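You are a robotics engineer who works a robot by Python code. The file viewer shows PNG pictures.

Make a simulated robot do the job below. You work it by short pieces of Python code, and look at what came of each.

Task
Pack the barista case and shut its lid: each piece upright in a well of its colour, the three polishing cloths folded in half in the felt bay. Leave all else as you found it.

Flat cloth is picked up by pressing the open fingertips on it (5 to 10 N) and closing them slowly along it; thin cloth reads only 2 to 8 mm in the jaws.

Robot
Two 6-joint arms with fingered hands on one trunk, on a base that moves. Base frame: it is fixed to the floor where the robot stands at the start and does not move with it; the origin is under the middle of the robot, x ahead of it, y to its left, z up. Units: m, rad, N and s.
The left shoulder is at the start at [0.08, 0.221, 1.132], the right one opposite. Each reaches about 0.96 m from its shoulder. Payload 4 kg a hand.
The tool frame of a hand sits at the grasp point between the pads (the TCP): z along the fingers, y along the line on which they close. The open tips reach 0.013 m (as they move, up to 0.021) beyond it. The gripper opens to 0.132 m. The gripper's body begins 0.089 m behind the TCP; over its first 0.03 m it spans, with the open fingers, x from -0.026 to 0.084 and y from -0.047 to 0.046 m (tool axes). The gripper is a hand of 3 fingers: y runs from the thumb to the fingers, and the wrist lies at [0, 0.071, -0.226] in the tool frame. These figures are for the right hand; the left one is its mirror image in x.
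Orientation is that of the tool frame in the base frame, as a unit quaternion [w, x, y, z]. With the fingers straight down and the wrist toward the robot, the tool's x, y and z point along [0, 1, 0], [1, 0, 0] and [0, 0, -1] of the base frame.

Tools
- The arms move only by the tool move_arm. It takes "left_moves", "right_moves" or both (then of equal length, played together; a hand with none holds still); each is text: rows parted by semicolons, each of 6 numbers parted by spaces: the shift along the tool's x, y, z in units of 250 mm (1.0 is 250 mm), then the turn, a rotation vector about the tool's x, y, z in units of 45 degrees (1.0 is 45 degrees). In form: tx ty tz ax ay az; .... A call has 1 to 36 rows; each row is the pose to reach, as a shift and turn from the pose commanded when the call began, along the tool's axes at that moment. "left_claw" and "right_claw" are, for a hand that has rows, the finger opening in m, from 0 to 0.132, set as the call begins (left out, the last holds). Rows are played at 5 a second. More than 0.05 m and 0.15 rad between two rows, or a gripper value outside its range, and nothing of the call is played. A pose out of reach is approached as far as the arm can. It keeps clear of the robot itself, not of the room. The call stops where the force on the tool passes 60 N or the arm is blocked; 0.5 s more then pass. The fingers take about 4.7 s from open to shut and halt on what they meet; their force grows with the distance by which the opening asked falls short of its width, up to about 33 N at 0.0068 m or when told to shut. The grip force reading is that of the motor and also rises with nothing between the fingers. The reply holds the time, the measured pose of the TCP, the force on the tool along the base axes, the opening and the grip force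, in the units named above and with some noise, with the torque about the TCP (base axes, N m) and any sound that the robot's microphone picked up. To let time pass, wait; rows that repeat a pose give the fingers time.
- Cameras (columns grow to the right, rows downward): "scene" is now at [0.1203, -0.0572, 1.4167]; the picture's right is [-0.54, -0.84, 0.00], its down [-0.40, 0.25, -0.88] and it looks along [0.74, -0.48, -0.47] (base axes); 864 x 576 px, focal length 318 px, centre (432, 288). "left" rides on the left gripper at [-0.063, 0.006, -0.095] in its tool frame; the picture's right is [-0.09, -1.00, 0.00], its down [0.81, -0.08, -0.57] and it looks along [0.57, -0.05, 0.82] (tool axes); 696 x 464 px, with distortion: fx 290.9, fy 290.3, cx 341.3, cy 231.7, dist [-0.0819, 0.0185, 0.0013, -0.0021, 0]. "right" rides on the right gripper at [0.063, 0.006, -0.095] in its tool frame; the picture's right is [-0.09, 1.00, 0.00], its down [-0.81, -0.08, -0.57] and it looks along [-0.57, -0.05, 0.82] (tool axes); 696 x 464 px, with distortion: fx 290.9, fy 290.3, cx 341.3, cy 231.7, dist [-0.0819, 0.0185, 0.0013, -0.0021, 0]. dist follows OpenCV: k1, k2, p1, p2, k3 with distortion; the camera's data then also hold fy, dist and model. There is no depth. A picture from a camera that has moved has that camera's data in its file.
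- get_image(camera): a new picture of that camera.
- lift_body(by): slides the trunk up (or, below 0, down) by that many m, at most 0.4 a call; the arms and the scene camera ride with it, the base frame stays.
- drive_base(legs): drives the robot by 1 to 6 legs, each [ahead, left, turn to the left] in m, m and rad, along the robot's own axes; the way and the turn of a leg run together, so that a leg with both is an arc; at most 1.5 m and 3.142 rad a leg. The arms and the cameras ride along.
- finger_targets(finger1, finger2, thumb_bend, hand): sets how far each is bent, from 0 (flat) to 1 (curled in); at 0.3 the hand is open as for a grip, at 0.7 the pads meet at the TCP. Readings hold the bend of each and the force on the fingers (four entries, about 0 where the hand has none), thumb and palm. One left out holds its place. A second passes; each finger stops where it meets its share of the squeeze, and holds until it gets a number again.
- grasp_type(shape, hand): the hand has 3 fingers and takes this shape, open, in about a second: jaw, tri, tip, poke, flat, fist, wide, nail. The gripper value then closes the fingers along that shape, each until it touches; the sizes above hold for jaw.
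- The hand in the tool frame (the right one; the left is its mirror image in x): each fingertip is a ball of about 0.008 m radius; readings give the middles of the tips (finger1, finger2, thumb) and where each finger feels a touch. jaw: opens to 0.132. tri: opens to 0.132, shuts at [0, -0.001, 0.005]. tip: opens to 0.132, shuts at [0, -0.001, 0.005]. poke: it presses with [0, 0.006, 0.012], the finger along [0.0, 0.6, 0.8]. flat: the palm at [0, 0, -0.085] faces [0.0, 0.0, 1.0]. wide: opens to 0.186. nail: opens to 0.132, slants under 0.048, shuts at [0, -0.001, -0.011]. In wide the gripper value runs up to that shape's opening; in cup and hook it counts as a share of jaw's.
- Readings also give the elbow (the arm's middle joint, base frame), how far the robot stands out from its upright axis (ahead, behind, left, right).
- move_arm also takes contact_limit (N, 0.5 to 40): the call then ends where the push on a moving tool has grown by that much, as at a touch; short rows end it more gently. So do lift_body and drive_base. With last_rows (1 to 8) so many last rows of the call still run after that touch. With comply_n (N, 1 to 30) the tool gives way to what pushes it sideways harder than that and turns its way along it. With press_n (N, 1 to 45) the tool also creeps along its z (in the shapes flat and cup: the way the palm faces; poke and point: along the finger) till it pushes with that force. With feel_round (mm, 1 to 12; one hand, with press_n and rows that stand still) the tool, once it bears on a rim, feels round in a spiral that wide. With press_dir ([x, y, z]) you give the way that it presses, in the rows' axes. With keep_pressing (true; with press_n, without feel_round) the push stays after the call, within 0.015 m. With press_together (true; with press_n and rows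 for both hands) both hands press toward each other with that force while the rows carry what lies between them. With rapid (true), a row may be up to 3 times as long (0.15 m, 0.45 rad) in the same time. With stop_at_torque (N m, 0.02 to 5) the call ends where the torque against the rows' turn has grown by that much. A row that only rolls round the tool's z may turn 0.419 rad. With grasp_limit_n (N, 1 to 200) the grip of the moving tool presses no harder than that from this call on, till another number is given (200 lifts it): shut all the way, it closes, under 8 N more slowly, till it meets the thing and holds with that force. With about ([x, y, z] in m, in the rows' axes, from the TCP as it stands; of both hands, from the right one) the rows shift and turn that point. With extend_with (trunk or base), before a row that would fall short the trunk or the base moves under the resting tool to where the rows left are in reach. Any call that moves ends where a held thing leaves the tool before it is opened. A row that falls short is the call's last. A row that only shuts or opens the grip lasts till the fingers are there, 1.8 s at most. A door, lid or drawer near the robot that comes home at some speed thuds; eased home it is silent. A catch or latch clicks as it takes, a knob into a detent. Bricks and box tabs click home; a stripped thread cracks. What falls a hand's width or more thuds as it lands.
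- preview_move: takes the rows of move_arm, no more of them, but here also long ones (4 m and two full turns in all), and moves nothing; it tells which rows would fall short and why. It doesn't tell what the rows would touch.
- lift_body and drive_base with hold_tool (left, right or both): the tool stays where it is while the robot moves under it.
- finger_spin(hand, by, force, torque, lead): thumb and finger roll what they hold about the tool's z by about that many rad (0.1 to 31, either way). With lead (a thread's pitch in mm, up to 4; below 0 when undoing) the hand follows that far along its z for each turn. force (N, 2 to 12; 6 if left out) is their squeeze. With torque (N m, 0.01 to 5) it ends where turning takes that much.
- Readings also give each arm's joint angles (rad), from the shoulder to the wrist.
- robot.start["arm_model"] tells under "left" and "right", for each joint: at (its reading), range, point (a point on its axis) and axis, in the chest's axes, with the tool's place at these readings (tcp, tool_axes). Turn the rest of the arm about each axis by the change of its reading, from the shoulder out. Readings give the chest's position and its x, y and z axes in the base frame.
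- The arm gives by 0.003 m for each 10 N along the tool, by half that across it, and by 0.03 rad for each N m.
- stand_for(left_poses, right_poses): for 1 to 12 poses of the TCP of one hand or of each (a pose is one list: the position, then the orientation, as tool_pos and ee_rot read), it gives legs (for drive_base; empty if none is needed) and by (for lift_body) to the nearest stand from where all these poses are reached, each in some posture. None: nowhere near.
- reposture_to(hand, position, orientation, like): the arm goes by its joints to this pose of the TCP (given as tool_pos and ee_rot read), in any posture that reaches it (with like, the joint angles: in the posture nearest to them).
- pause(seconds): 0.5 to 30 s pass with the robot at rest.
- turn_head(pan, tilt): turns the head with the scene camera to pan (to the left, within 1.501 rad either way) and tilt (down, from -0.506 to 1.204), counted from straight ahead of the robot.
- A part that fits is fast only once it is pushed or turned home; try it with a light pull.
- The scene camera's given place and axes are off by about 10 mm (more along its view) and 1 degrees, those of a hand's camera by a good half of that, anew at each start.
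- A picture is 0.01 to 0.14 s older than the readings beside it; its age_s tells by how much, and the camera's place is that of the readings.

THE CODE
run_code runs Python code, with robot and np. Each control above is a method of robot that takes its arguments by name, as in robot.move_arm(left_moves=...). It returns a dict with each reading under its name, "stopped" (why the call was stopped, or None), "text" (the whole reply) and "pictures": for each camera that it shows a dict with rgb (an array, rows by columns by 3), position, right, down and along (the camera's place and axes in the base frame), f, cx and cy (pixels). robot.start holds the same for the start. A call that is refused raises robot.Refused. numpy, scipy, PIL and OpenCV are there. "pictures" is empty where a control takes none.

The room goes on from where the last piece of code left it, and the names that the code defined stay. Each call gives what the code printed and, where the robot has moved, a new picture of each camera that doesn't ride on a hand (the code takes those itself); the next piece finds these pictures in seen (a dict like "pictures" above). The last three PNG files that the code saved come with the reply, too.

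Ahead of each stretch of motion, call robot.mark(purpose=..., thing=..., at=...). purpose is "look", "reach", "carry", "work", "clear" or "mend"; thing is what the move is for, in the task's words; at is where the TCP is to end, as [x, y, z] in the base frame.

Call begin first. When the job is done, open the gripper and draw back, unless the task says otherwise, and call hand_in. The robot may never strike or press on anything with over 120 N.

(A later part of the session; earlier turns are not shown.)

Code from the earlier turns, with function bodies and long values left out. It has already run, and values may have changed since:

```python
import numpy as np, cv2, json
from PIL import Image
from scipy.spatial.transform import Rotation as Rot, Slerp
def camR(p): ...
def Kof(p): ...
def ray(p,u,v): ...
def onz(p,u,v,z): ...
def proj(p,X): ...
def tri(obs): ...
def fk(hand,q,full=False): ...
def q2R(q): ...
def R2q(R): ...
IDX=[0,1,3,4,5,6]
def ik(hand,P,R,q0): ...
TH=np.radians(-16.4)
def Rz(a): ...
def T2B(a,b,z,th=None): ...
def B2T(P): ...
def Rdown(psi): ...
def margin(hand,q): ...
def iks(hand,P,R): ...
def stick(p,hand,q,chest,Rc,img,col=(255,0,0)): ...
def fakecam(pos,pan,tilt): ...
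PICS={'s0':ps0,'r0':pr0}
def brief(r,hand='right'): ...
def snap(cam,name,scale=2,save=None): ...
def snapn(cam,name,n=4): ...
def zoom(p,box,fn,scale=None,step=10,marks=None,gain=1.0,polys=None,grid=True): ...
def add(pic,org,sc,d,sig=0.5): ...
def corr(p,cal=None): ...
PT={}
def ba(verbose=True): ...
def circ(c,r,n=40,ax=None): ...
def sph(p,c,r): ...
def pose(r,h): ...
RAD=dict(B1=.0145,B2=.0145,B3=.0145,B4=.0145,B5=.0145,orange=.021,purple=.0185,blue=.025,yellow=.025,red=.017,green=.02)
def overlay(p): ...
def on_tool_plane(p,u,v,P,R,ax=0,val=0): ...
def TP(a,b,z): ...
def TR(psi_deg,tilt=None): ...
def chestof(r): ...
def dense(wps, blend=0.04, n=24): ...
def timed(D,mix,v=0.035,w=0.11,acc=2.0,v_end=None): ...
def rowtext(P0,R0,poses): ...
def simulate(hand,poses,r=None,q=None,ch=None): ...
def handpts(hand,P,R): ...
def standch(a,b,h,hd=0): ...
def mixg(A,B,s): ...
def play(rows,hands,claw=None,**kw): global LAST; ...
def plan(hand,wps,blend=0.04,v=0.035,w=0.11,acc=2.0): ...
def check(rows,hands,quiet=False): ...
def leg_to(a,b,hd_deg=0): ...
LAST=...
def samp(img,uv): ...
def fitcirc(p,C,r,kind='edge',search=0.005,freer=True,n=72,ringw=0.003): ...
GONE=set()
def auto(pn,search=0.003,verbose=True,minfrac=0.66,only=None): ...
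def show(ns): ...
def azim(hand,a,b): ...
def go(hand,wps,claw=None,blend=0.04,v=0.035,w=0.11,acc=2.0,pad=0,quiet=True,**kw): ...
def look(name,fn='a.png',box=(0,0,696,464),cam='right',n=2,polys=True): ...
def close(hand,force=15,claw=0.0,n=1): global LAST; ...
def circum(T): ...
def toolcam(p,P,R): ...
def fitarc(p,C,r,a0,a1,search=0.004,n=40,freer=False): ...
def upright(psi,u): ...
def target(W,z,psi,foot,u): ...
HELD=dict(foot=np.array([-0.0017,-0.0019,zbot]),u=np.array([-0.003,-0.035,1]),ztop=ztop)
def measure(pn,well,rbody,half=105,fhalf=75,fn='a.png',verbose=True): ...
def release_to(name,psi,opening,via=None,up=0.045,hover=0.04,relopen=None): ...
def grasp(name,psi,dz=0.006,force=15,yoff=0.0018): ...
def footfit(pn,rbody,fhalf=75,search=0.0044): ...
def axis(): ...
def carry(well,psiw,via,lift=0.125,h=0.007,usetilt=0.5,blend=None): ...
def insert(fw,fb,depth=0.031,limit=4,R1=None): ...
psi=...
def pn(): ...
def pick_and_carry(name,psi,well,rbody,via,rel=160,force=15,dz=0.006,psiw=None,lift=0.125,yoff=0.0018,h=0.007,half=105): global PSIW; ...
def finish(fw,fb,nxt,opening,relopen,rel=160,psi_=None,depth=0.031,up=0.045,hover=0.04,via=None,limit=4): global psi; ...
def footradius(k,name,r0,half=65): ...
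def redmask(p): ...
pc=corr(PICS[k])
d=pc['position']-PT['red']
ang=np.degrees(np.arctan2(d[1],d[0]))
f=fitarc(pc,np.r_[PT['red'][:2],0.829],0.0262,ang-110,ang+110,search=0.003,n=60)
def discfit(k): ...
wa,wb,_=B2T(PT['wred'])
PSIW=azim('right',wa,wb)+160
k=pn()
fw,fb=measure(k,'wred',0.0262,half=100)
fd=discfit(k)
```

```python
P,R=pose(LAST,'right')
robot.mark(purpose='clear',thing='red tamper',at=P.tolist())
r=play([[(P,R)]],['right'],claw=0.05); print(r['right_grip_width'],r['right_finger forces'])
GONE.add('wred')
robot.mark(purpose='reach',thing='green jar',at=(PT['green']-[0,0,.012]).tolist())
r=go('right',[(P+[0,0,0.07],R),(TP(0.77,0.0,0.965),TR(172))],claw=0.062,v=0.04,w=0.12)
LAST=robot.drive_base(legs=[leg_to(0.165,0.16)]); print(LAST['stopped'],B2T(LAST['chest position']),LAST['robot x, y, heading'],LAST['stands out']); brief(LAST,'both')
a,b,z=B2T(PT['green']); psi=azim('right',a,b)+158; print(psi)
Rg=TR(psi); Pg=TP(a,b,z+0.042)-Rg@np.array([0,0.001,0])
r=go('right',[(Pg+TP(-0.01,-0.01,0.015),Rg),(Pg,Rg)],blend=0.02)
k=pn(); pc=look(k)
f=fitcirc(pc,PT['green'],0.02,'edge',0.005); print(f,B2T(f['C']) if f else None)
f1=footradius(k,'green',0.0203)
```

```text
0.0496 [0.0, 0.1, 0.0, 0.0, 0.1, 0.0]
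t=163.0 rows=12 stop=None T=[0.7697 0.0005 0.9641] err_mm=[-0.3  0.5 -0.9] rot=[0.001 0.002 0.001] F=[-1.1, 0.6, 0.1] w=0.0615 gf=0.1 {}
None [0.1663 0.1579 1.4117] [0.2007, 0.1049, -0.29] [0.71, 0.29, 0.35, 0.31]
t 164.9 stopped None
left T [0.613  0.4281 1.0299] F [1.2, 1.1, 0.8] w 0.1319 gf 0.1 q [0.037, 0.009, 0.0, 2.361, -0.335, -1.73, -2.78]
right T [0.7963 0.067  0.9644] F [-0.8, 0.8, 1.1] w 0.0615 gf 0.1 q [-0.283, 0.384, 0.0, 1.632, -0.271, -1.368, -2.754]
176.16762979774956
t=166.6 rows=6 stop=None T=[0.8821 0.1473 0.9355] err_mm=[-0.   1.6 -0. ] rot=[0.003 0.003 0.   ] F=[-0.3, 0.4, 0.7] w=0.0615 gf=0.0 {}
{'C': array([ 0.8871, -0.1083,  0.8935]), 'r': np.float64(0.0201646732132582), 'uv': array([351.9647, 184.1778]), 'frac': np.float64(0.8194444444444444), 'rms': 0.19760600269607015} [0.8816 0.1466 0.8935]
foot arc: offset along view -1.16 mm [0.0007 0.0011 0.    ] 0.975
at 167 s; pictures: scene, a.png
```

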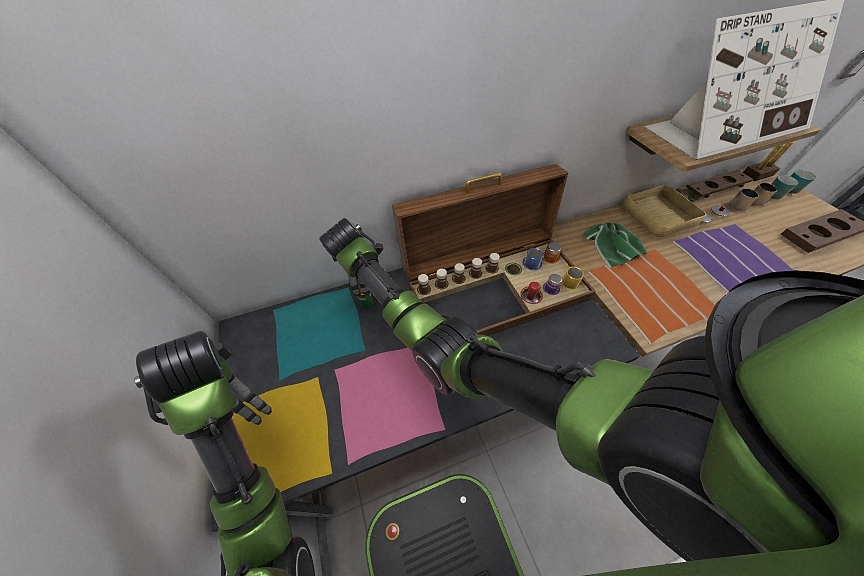

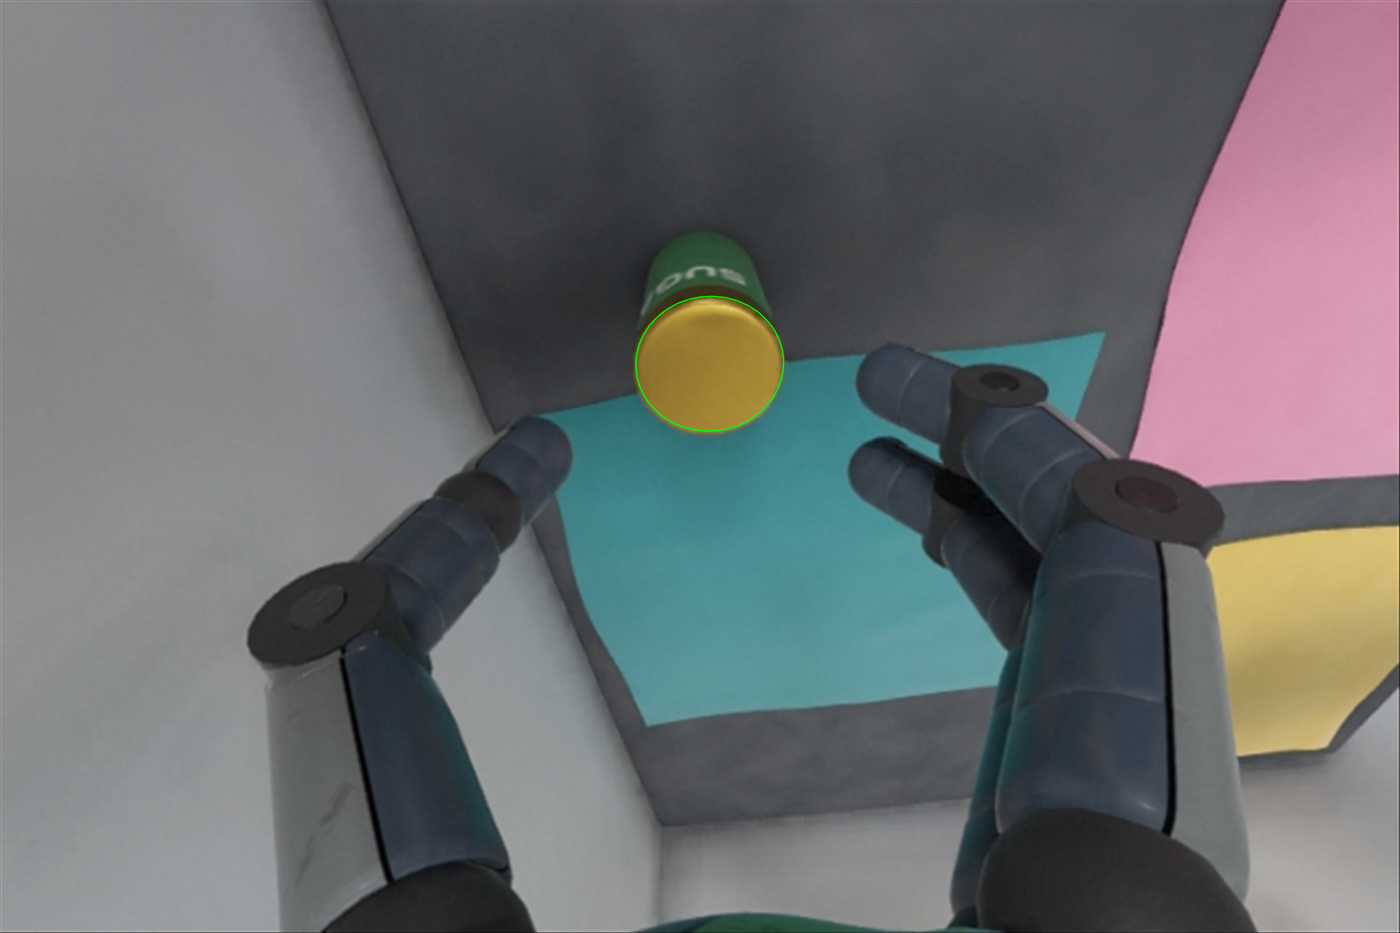

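```python
PT['green']=TP(0.8817,0.1467,0.8935)
wa,wb,_=B2T(PT['wgreen']); print(azim('right',wa,wb))
fw,fb=pick_and_carry('green',psi,'wgreen',0.0201,[(0.77,0.035,0.97,28),(0.765,-0.24,0.975,6)],lift=0.085,dz=0.013,force=16,yoff=0.0012,rel=163,half=98)
```

```text
-25.24943982504667
t=168.1 rows=5 stop=None T=[0.8838 0.1461 0.8806] err_mm=[ 0.9 -0.5  0.1] rot=[-0.003 -0.003  0.   ] F=[-0.8, 0.6, 0.8] w=0.0615 gf=0.0 {}
close t 170.1 None w 0.0347 gf 15.7 ff [7.0, 7.3, 0.1, 0.1, 14.4, 0.0] F [-0.9, 0.7, 0.6] tips [[0.0116, 0.0237, 0.0049], [-0.0114, 0.0239, 0.0054], [0.0003, -0.025, 0.0037]]
touch [[0.0087, 0.0189, 0.0044], [-0.0099, 0.0197, 0.0051], [0.0004, -0.0188, 0.0031]] centre [-0.0014  0.0014] r 0.0202
foot [-0.0003  0.0009  0.0597] 0.775
t=175.5 rows=21 stop=None T=[ 0.8169 -0.3332  0.9246] err_mm=[-0.6 -0.5  0.4] rot=[ 0.002 -0.005  0.002] F=[-0.5, 0.0, 0.1] w=0.0347 gf=15.9 {}
well [ 0.8165 -0.3313  0.8578] vs model [-0.6682  0.2352  0.    ] 0.95 | foot tool [-0.0002  0.0001  0.0597] 0.775 | foot-well mm [ 0.8837 -1.1616  7.0966]
at 175 s; pictures: scene, c.png, a.png
```

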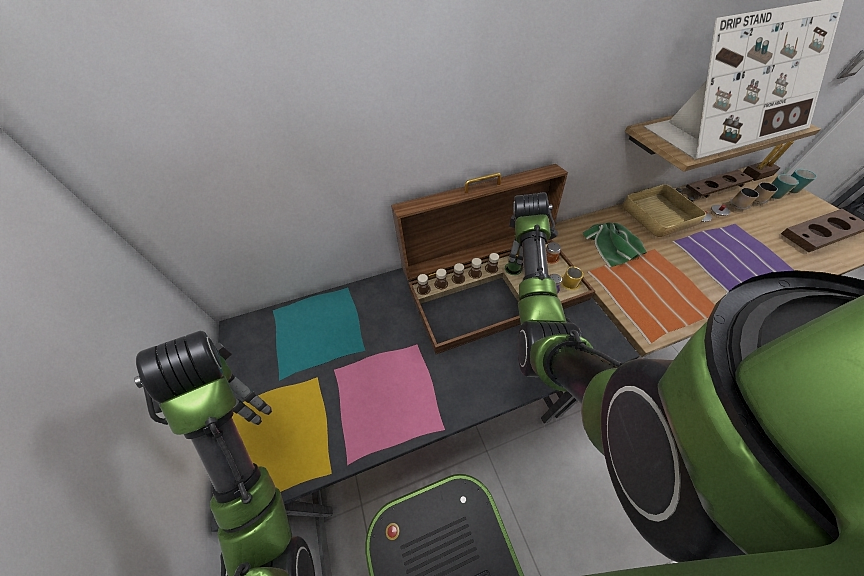

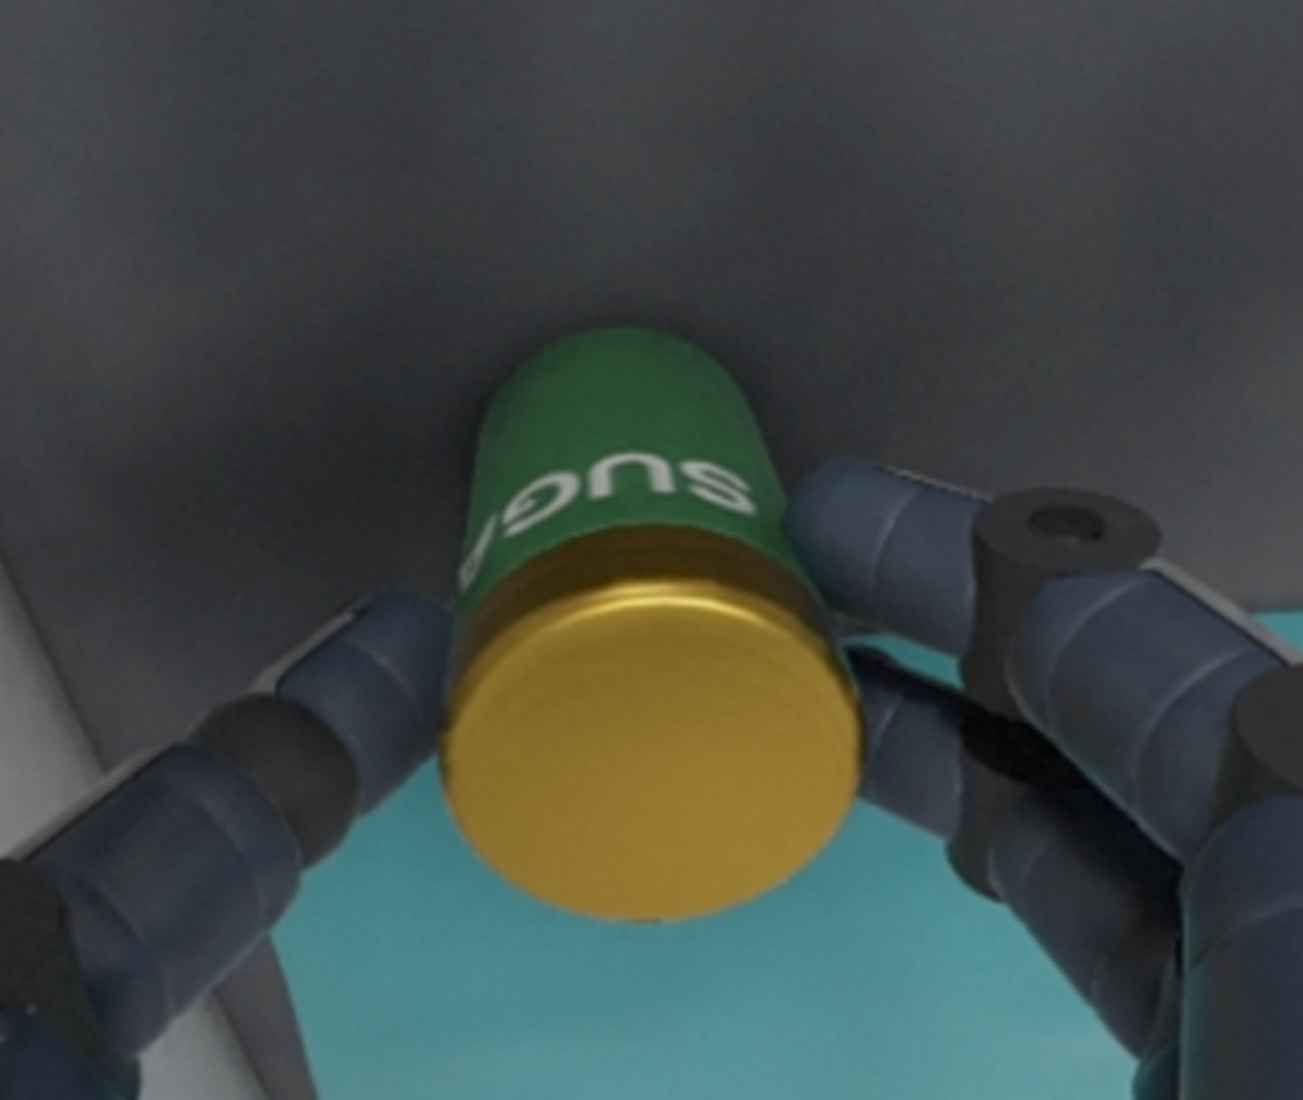

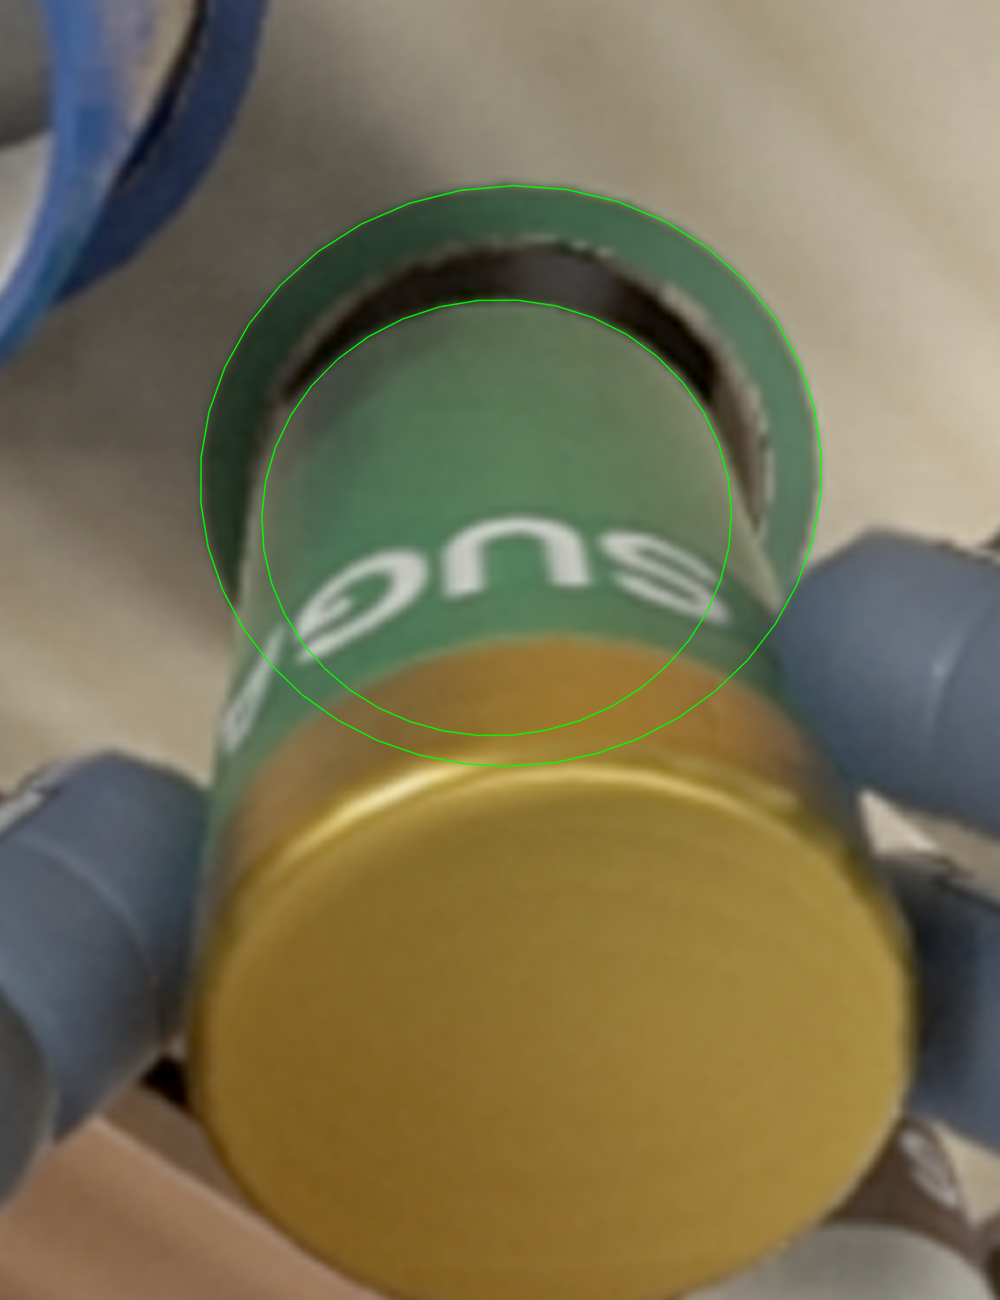

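```python
finish(fw,fb,None,None,None,depth=0.0305)
def ortho(p,z,a0,a1,b0,b1,res=0.0005,gain=1.2,grid=0.05):
    A,B=np.meshgrid(np.arange(a1,a0,-res),np.arange(b1,b0,-res),indexing='ij')
    X=np.stack([A.ravel(),B.ravel(),np.full(A.size,z)],1)@Rz(TH).T
    uv=proj(p,X).astype(np.float32); bad=((X-p['position'])@p['along'])<0.02; uv[bad]=-10
    im=cv2.remap(p['rgb'],uv[:,0].reshape(A.shape),uv[:,1].reshape(A.shape),cv2.INTER_CUBIC)
    raw=im.copy(); im=(255*(im/255.)**(1/gain)).astype(np.uint8)
    for a in np.arange(np.ceil(a0/grid)*grid,a1,grid):
        y=int((a1-a)/res); cv2.putText(im,f'{a:.2f}',(2,y+4),0,.45,(255,255,0),1)
        for b in np.arange(np.ceil(b0/grid)*grid,b1,grid): cv2.drawMarker(im,(int((b1-b)/res),y),(0,255,255),cv2.MARKER_CROSS,7,1)
    for b in np.arange(np.ceil(b0/grid)*grid,b1,grid): cv2.putText(im,f'{b:.2f}',(int((b1-b)/res)-18,14),0,.45,(255,255,0),1)
    return im,raw,A,B
def cmask(raw,col):
    h=cv2.cvtColor(raw,cv2.COLOR_RGB2HSV).astype(int); H,S,V=h[...,0],h[...,1],h[...,2]
    if col=='pink': return (H>155)&(H<176)&(S>55)&(V>70)
    if col=='yellow': return (H>19)&(H<32)&(S>130)&(V>70)
    if col=='teal': return (H>84)&(H<100)&(S>75)&(V>60)
im,raw,A,B=ortho(corr(PICS['s1']),0.8217,0.42,1.0,-0.04,0.6)
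Image.fromarray(im).save('a.png')
CL={}
for col in('pink','teal','yellow'):
    m=cmask(raw,col); n,lab,st,_=cv2.connectedComponentsWithStats(m.astype(np.uint8)); m=lab==1+st[1:,4].argmax()
    ac,bc=A[m].mean(),B[m].mean(); print(col,'centre',round(ac,4),round(bc,4),'area',m.sum()*.0005**2)
    i=np.abs(A[:,0]-ac).argmin(); print('  mid row b',B[i][m[i]].min().round(4),B[i][m[i]].max().round(4))
    for db in(-.1,-.09,-.045,0,.045,.09,.1):
        j=np.abs(B[0]-(bc+db)).argmin(); aa=A[:,j][m[:,j]]; print('  b',round(bc+db,3),'a',aa.min().round(4),aa.max().round(4),'mid',((aa.min()+aa.max())/2).round(4))
```

```text
insert t 177.8 None | depth 0.0294 xy err [0.6 0.3] F [0.9, 0.2, 1.8] [[0.0088, 0.0191, 0.0049], [-0.0094, 0.0189, 0.0056], [0.0001, -0.019, 0.0044]]
pink centre 0.576 0.1628 area 0.059498999999999996
  mid row b 0.037 0.285
  b 0.063 a 0.4475 0.6915 mid 0.5695
  b 0.073 a 0.449 0.692 mid 0.5705
  b 0.118 a 0.455 0.6985 mid 0.5768
  b 0.163 a 0.4535 0.7035 mid 0.5785
  b 0.208 a 0.456 0.699 mid 0.5775
  b 0.253 a 0.4565 0.6985 mid 0.5775
  b 0.263 a 0.4565 0.699 mid 0.5778
teal centre 0.8461 0.3056 area 0.059932
  mid row b 0.18 0.428
  b 0.206 a 0.7235 0.9675 mid 0.8455
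  b 0.216 a 0.724 0.9675 mid 0.8458
  b 0.261 a 0.725 0.9705 mid 0.8478
  b 0.306 a 0.723 0.9735 mid 0.8483
  b 0.351 a 0.7235 0.9695 mid 0.8465
  b 0.396 a 0.7225 0.9665 mid 0.8445
  b 0.406 a 0.719 0.966 mid 0.8425
yellow centre 0.5729 0.4425 area 0.05731075
  mid row b 0.318 0.564
  b 0.342 a 0.451 0.6895 mid 0.5703
  b 0.352 a 0.451 0.691 mid 0.571
  b 0.397 a 0.454 0.696 mid 0.575
  b 0.442 a 0.453 0.699 mid 0.576
  b 0.487 a 0.454 0.6945 mid 0.5743
  b 0.532 a 0.4515 0.69 mid 0.5708
  b 0.542 a 0.452 0.69 mid 0.571
at 178 s; pictures: scene, b.png, a.png
```

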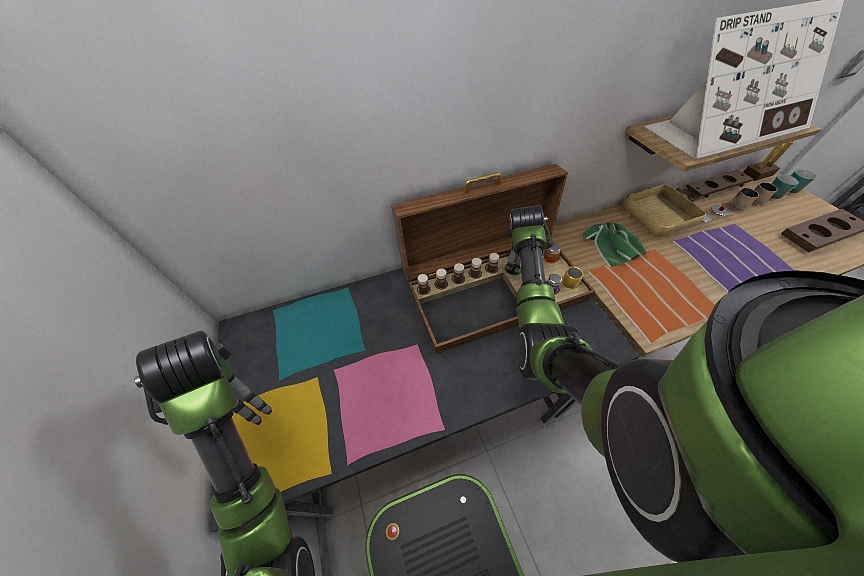

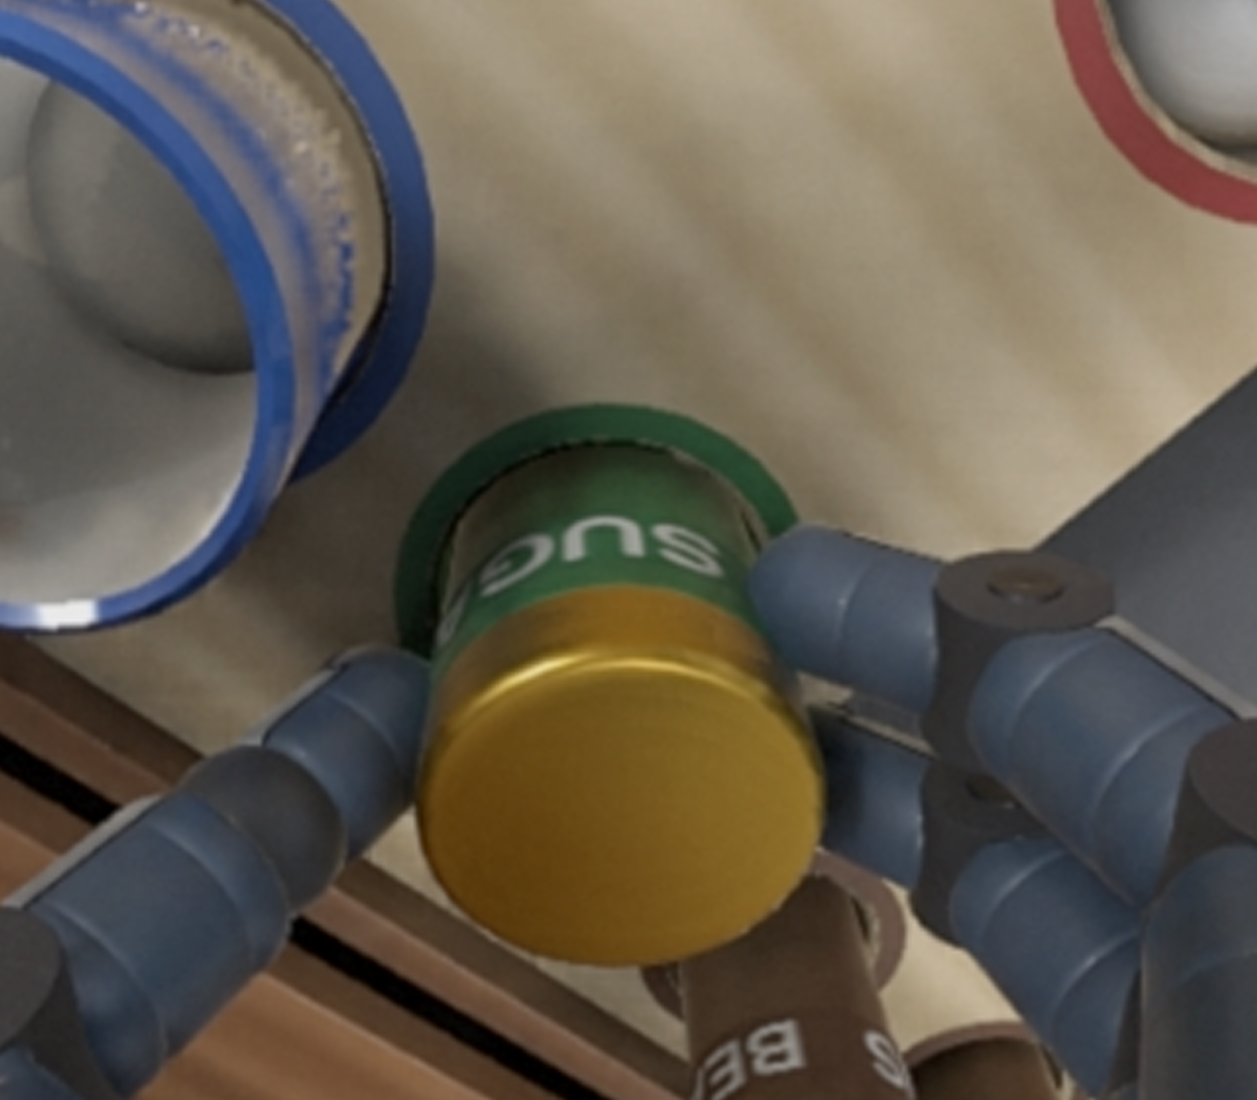

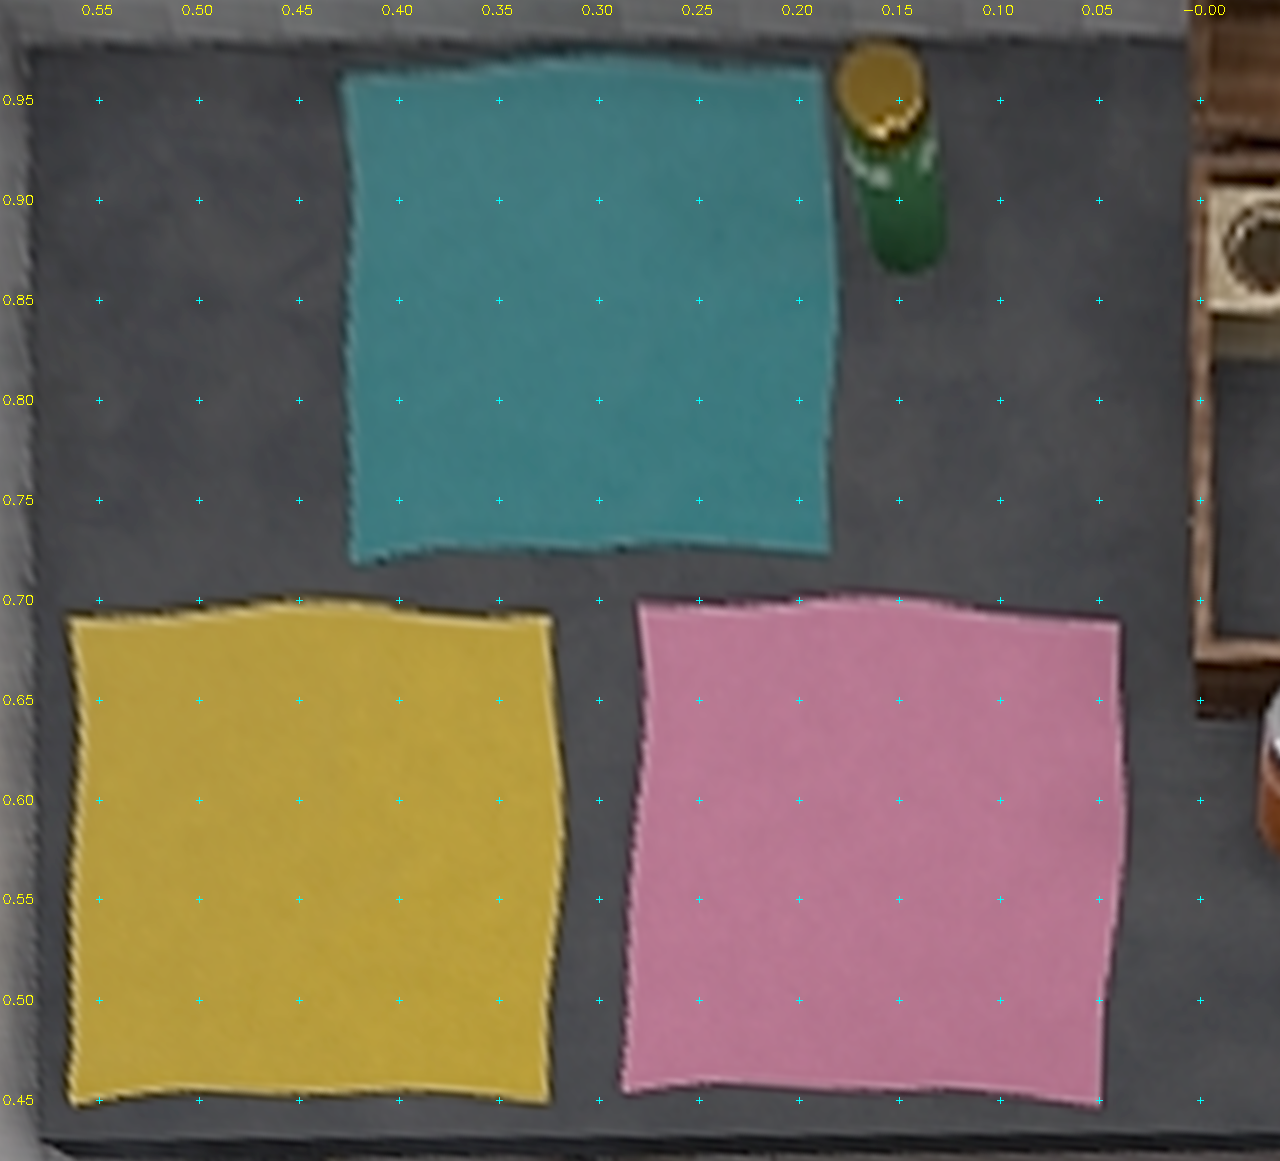

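```python
def plan2(wL,wR,blend=0.04,v=0.035,w=0.11,acc=2.0):
    D,mix=dense([[pose(LAST,'left'),pose(LAST,'right')]]+[[l,r] for l,r in zip(wL,wR)],blend); return timed(D,mix,v,w,acc)
def rep2(r):
    print('t',r['t'],'stop',r['stopped'],{k:v for k,v in r.items() if 'short' in k or 'sound' in k})
    for h in('left','right'): print(' ',h,B2T(r[h+'_tool_pos']),'F',r[h+'_wrist_force'],'w',r[h+'_grip_width'],'gf',r[h+'_grip_force'],'ff',r[h+'_finger forces'],'q',np.round(r[h+'_joint angles'],2)[IDX])
def go2(wL,wR,claw=None,blend=0.04,v=0.035,w=0.11,acc=2.0,pad=0,pre=0,**kw):
    rows=plan2(wL,wR,blend,v,w,acc); rows=[[pose(LAST,'left'),pose(LAST,'right')]]*pre+rows+[rows[-1]]*pad
    assert check(rows,['left','right'],True),'plan not feasible'
    a={}
    for j,h in enumerate(['left','right']):
        P0,R0=pose(LAST,h); a[h+'_moves']=rowtext(P0,R0,[x[j] for x in rows])
    pv=robot.preview_move(**a)
    assert not any('short' in k for k in pv), pv['text']
    r=play(rows,['left','right'],claw,**kw); rep2(r); return r
def RC(psi,lean=-1.3): return TR(psi)@Rot.from_euler('x',lean,degrees=True).as_matrix()
def look2(tag,gain=1.2):
    L=corr(snapn('left','l'+tag,2)); Rr=corr(snapn('right','r'+tag,2)); S=corr(snapn('scene','s'+tag,3))
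    a=zoom(L,(0,0,696,464),None,scale=1.4,grid=False,gain=gain); b=zoom(Rr,(0,0,696,464),None,scale=1.4,grid=False,gain=gain)
    Image.fromarray(np.vstack([a,b])).save('a.png'); return L,Rr,S
P,R=pose(LAST,'right')
robot.mark(purpose='clear',thing='green jar',at=P.tolist())
r=play([[(P,R)]],['right'],claw=0.052); print(r['right_grip_width'],r['right_finger forces'])
PL,RL=pose(LAST,'left')
gL,gR=TP(0.5745,0.254,0.846),TP(0.5685,0.069,0.846)
robot.mark(purpose='reach',thing='pink polishing cloth',at=(gR-[0,0,.012]).tolist())
wR=[(P+[0,0,0.075],R),(TP(0.62,0.0,0.945),TR(170)),(gR+[0,0,0.04],RC(178.2)),(gR,RC(178.2))]
wL=[(PL+TP(-0.003,-0.02,-0.01),RL),(TP(0.585,0.29,0.93),TR(186)),(gL+[0,0,0.04],RC(178.2)),(gL,RC(178.2))]
r=go2(wL,wR,claw=[0.05,0.05],blend=[0.035,0.05,0.025],v=0.04,w=0.12)
L,Rr,S=look2('c1'); print(r['left_fingertips'],r['right_fingertips'])
```

```text
0.0513 [0.1, 0.0, 0.0, 0.0, 0.1, 0.0]
t 183.5 stop None {}
  left [0.5743 0.2549 0.8454] F [1.6, 1.2, 0.5] w 0.049 gf 0.0 ff [0.0, 0.0, 0.0, 0.0, 0.0, 0.0] q [-0.44 -0.24  2.02 -0.27 -1.16 -2.71]
  right [0.5695 0.07   0.8472] F [0.0, 0.4, 0.6] w 0.0503 gf 0.0 ff [0.0, 0.0, 0.0, 0.1, 0.1, 0.0] q [-0.48 -0.23  2.02 -0.33 -1.2  -2.6 ]
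[[-0.012, 0.0322, 0.0049], [0.0126, 0.0323, 0.0043], [-0.0001, -0.0344, 0.0035]] [[0.012, 0.033, 0.0057], [-0.0119, 0.0326, 0.0049], [-0.0002, -0.0338, 0.0043]]
at 184 s; pictures: scene, a.png
```

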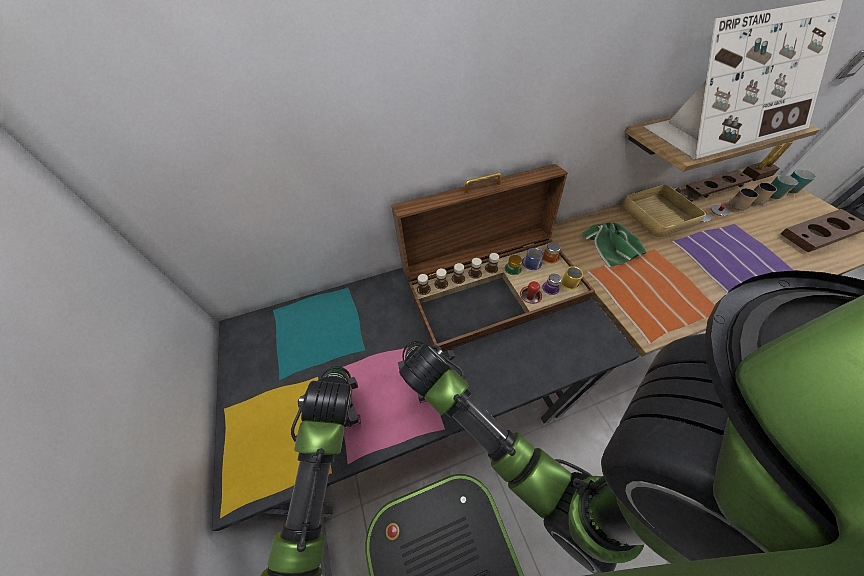

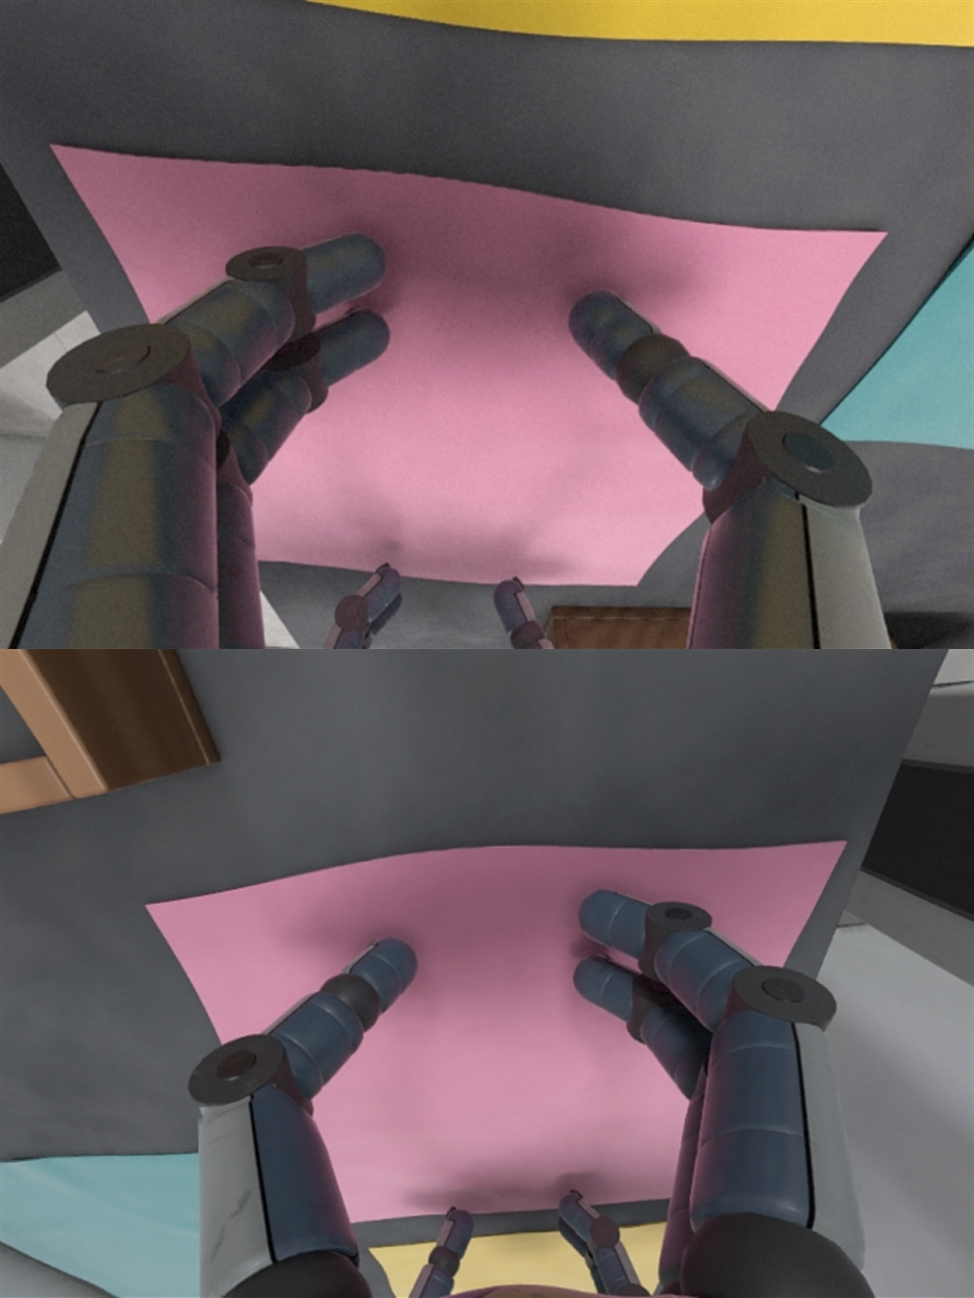

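```python
cl=[onz(L,49/1.4,144/1.4,0.8217),onz(L,887/1.4,233/1.4,0.8217)]; cr=[onz(Rr,146/1.4,256/1.4,0.8217),onz(Rr,847/1.4,192/1.4,0.8217)]
print(B2T(cl),B2T(np.mean(cl,0)),B2T(cr),B2T(np.mean(cr,0)))
aL=B2T(np.mean(cl,0))[0]-0.001; aR=B2T(np.mean(cr,0))[0]+0.001
print(aL,aR)
def press2(tL,tR,n=7,dz=0.009):
    PL,RL=pose(LAST,'left'); PR,RR=pose(LAST,'right')
    rows=[[(PL+(tL-PL)*s,RL),(PR+(tR-PR)*s,RR)] for s in (0.5,1,1,1,1)]
    r=play(rows,['left','right'],press_n=n); rep2(r); return r
robot.mark(purpose='work',thing='pink polishing cloth (pinch up along its middle)',at=TP(aR,0.069,0.834).tolist())
r=press2(TP(aL-0.001,0.2545,0.838),TP(aR-0.001,0.069,0.838)); print(r['text'])
```

```text
[[0.452  0.2897 0.8217]
 [0.6973 0.2797 0.8217]] [0.5747 0.2847 0.8217] [[0.6882 0.0424 0.8217]
 [0.4456 0.0515 0.8217]] [0.5669 0.0469 0.8217]
0.5736648932619489 0.5679137439019653
t 185.1 stop None {}
  left [0.573  0.2533 0.8346] F [2.7, 4.4, 8.8] w 0.0496 gf 0.1 ff [0.0, 0.0, 0.1, 0.1, 3.0, 0.0] q [-0.44 -0.24  1.99 -0.29 -1.12 -2.69]
  right [0.5673 0.0688 0.8366] F [-1.0, -1.6, 8.8] w 0.0503 gf 0.1 ff [0.0, 0.1, 0.0, 0.1, 0.1, 0.0] q [-0.48 -0.24  2.   -0.35 -1.16 -2.58]
t: 185.1
left_tool_pos: [0.6212, 0.0812, 0.8346]
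left_ee_rot: [-0.003, -0.586, 0.811, 0.005]
left_wrist_force: [2.7, 4.4, 8.8]
left_mean force: [2.1, 3.31, 7.3]
left_ft_torque: [-0.2, 0.04, 0.05]
left_grip_width: 0.0496
left_grip_force: 0.1
left_shape: jaw
left_bend: [0.55, 0.55, 0.55]
left_finger forces: [0.0, 0.0, 0.1, 0.1, 3.0, 0.0]
left_fingertips: [[-0.0119, 0.0328, 0.005], [0.0116, 0.0328, 0.0053], [-0.0001, -0.0344, 0.0035]]
left_touch: [-, -, [0.0013, -0.0371, 0.0134]]
left_joint angles: [-0.443, -0.244, 0.0, 1.991, -0.286, -1.121, -2.69]
left_elbow: [0.301, 0.331, 1.039]
right_tool_pos: [0.5636, -0.0942, 0.8366]
right_ee_rot: [-0.006, -0.583, 0.812, 0.007]
right_wrist_force: [-1.0, -1.6, 8.8]
right_mean force: [-0.26, -0.6, 4.08]
right_ft_torque: [-0.11, -0.2, -0.06]
right_grip_width: 0.0503
right_grip_force: 0.1
right_shape: jaw
right_bend: [0.55, 0.55, 0.55]
right_finger forces: [0.0, 0.1, 0.0, 0.1, 0.1, 0.0]
right_fingertips: [[0.012, 0.033, 0.0057], [-0.0119, 0.0326, 0.0049], [-0.0002, -0.0335, 0.0026]]
right_joint angles: [-0.482, -0.243, 0.0, 1.997, -0.347, -1.164, -2.583]
right_elbow: [0.164, -0.139, 1.039]
left joints allow a turn about the tool's z of: [0.175, -1.396]
right joints allow a turn about the tool's z of: [1.396, -0.175]
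trunk travel left (down, up): [-0.664, 0.176]
robot x, y, heading: [0.2008, 0.105, -0.289]
stands out: [0.48, 0.29, 0.32, 0.32]
chest position: [0.2019, 0.1061, 1.4118]
chest axes: [[0.9591, -0.2832, 0.0], [0.2832, 0.9591, -0.0002], [0.0001, 0.0002, 1.0]]
head pan, tilt: [-0.353, 0.92]
at 185 s; pictures: scene
```

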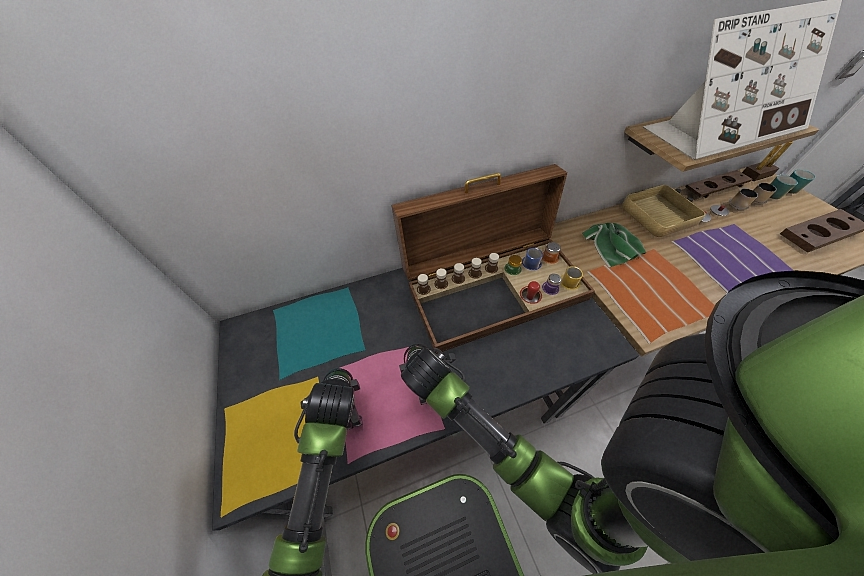

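```python
def pinch2(n=7,force=25,rows=3):
    global LAST
    z='; '.join(['0 0 0 0 0 0']*rows)
    LAST=robot.move_arm(left_moves=z,right_moves=z,left_claw=0.0,right_claw=0.0,press_n=n,grasp_limit_n=force); rep2(LAST)
    print(LAST['left_fingertips'],LAST['right_fingertips']); return LAST
r=pinch2()
L,Rr,S=look2('c2')
```

```text
t 189.4 stop None {}
  left [0.573  0.2523 0.835 ] F [2.7, 0.0, 6.3] w 0.0 gf 24.5 ff [0.0, 0.0, 0.0, 0.0, 0.0, 0.0] q [-0.44 -0.24  1.99 -0.28 -1.12 -2.69]
  right [0.5671 0.0685 0.8338] F [-0.4, -0.8, 7.2] w 0.0075 gf 25.2 ff [0.0, 0.0, 0.1, 0.1, 0.1, 0.0] q [-0.48 -0.24  1.99 -0.34 -1.16 -2.58]
[[-0.0127, 0.0059, 0.0011], [0.0124, 0.0045, 0.005], [-0.0003, -0.0063, 0.0036]] [[0.0121, -0.0047, 0.0007], [-0.0119, -0.0075, 0.0009], [-0.0003, -0.0149, 0.0004]]
at 189 s; pictures: scene, a.png
```

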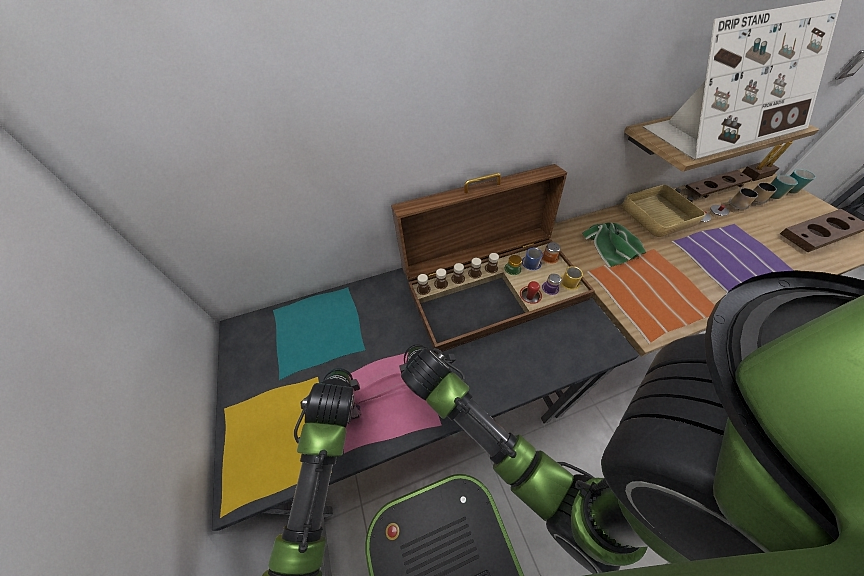

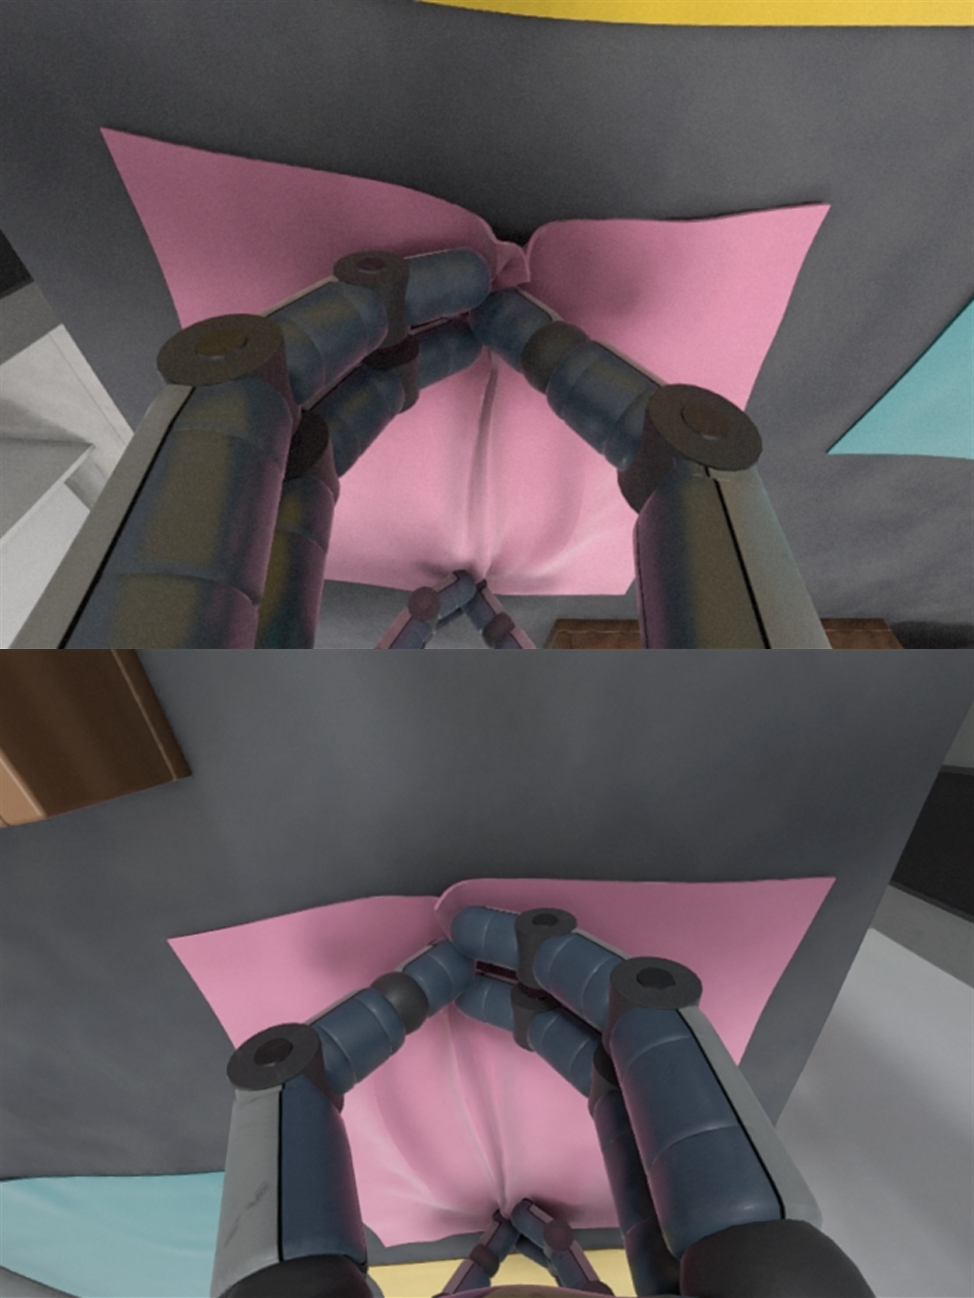

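```python
PL,RL=pose(LAST,'left'); PR,RR=pose(LAST,'right')
robot.mark(purpose='carry',thing='pink polishing cloth',at=TP(0.70,-0.2445,0.85).tolist())
r=go2([(TP(0.573,0.2535,0.875),RL)],[(TP(0.567,0.068,0.875),RR)],v=0.014,acc=1.5)
print(LAST['left_fingertips'],LAST['right_fingertips'])
L,Rr,S=look2('c3'); zoom(S,(290,320,480,480),'b.png',grid=False,gain=1.2)
```

```text
t 191.8 stop None {}
  left [0.5727 0.2537 0.8717] F [1.2, -0.3, -0.6] w 0.0 gf 25.0 ff [0.0, 0.0, 0.0, 0.0, 0.0, 0.1] q [-0.44 -0.23  2.09 -0.27 -1.23 -2.73]
  right [0.5674 0.0676 0.8714] F [0.4, 1.6, 0.3] w 0.0068 gf 25.0 ff [0.0, 0.0, 0.1, 0.0, 0.0, 0.1] q [-0.48 -0.23  2.09 -0.32 -1.27 -2.63]
[[-0.0127, 0.0059, 0.0011], [0.0122, 0.006, 0.0049], [-0.0003, -0.0063, 0.0036]] [[0.0121, -0.0047, 0.0007], [-0.0119, -0.0075, 0.0009], [-0.0003, -0.0152, 0.0011]]
at 192 s; pictures: scene, a.png, b.png
```

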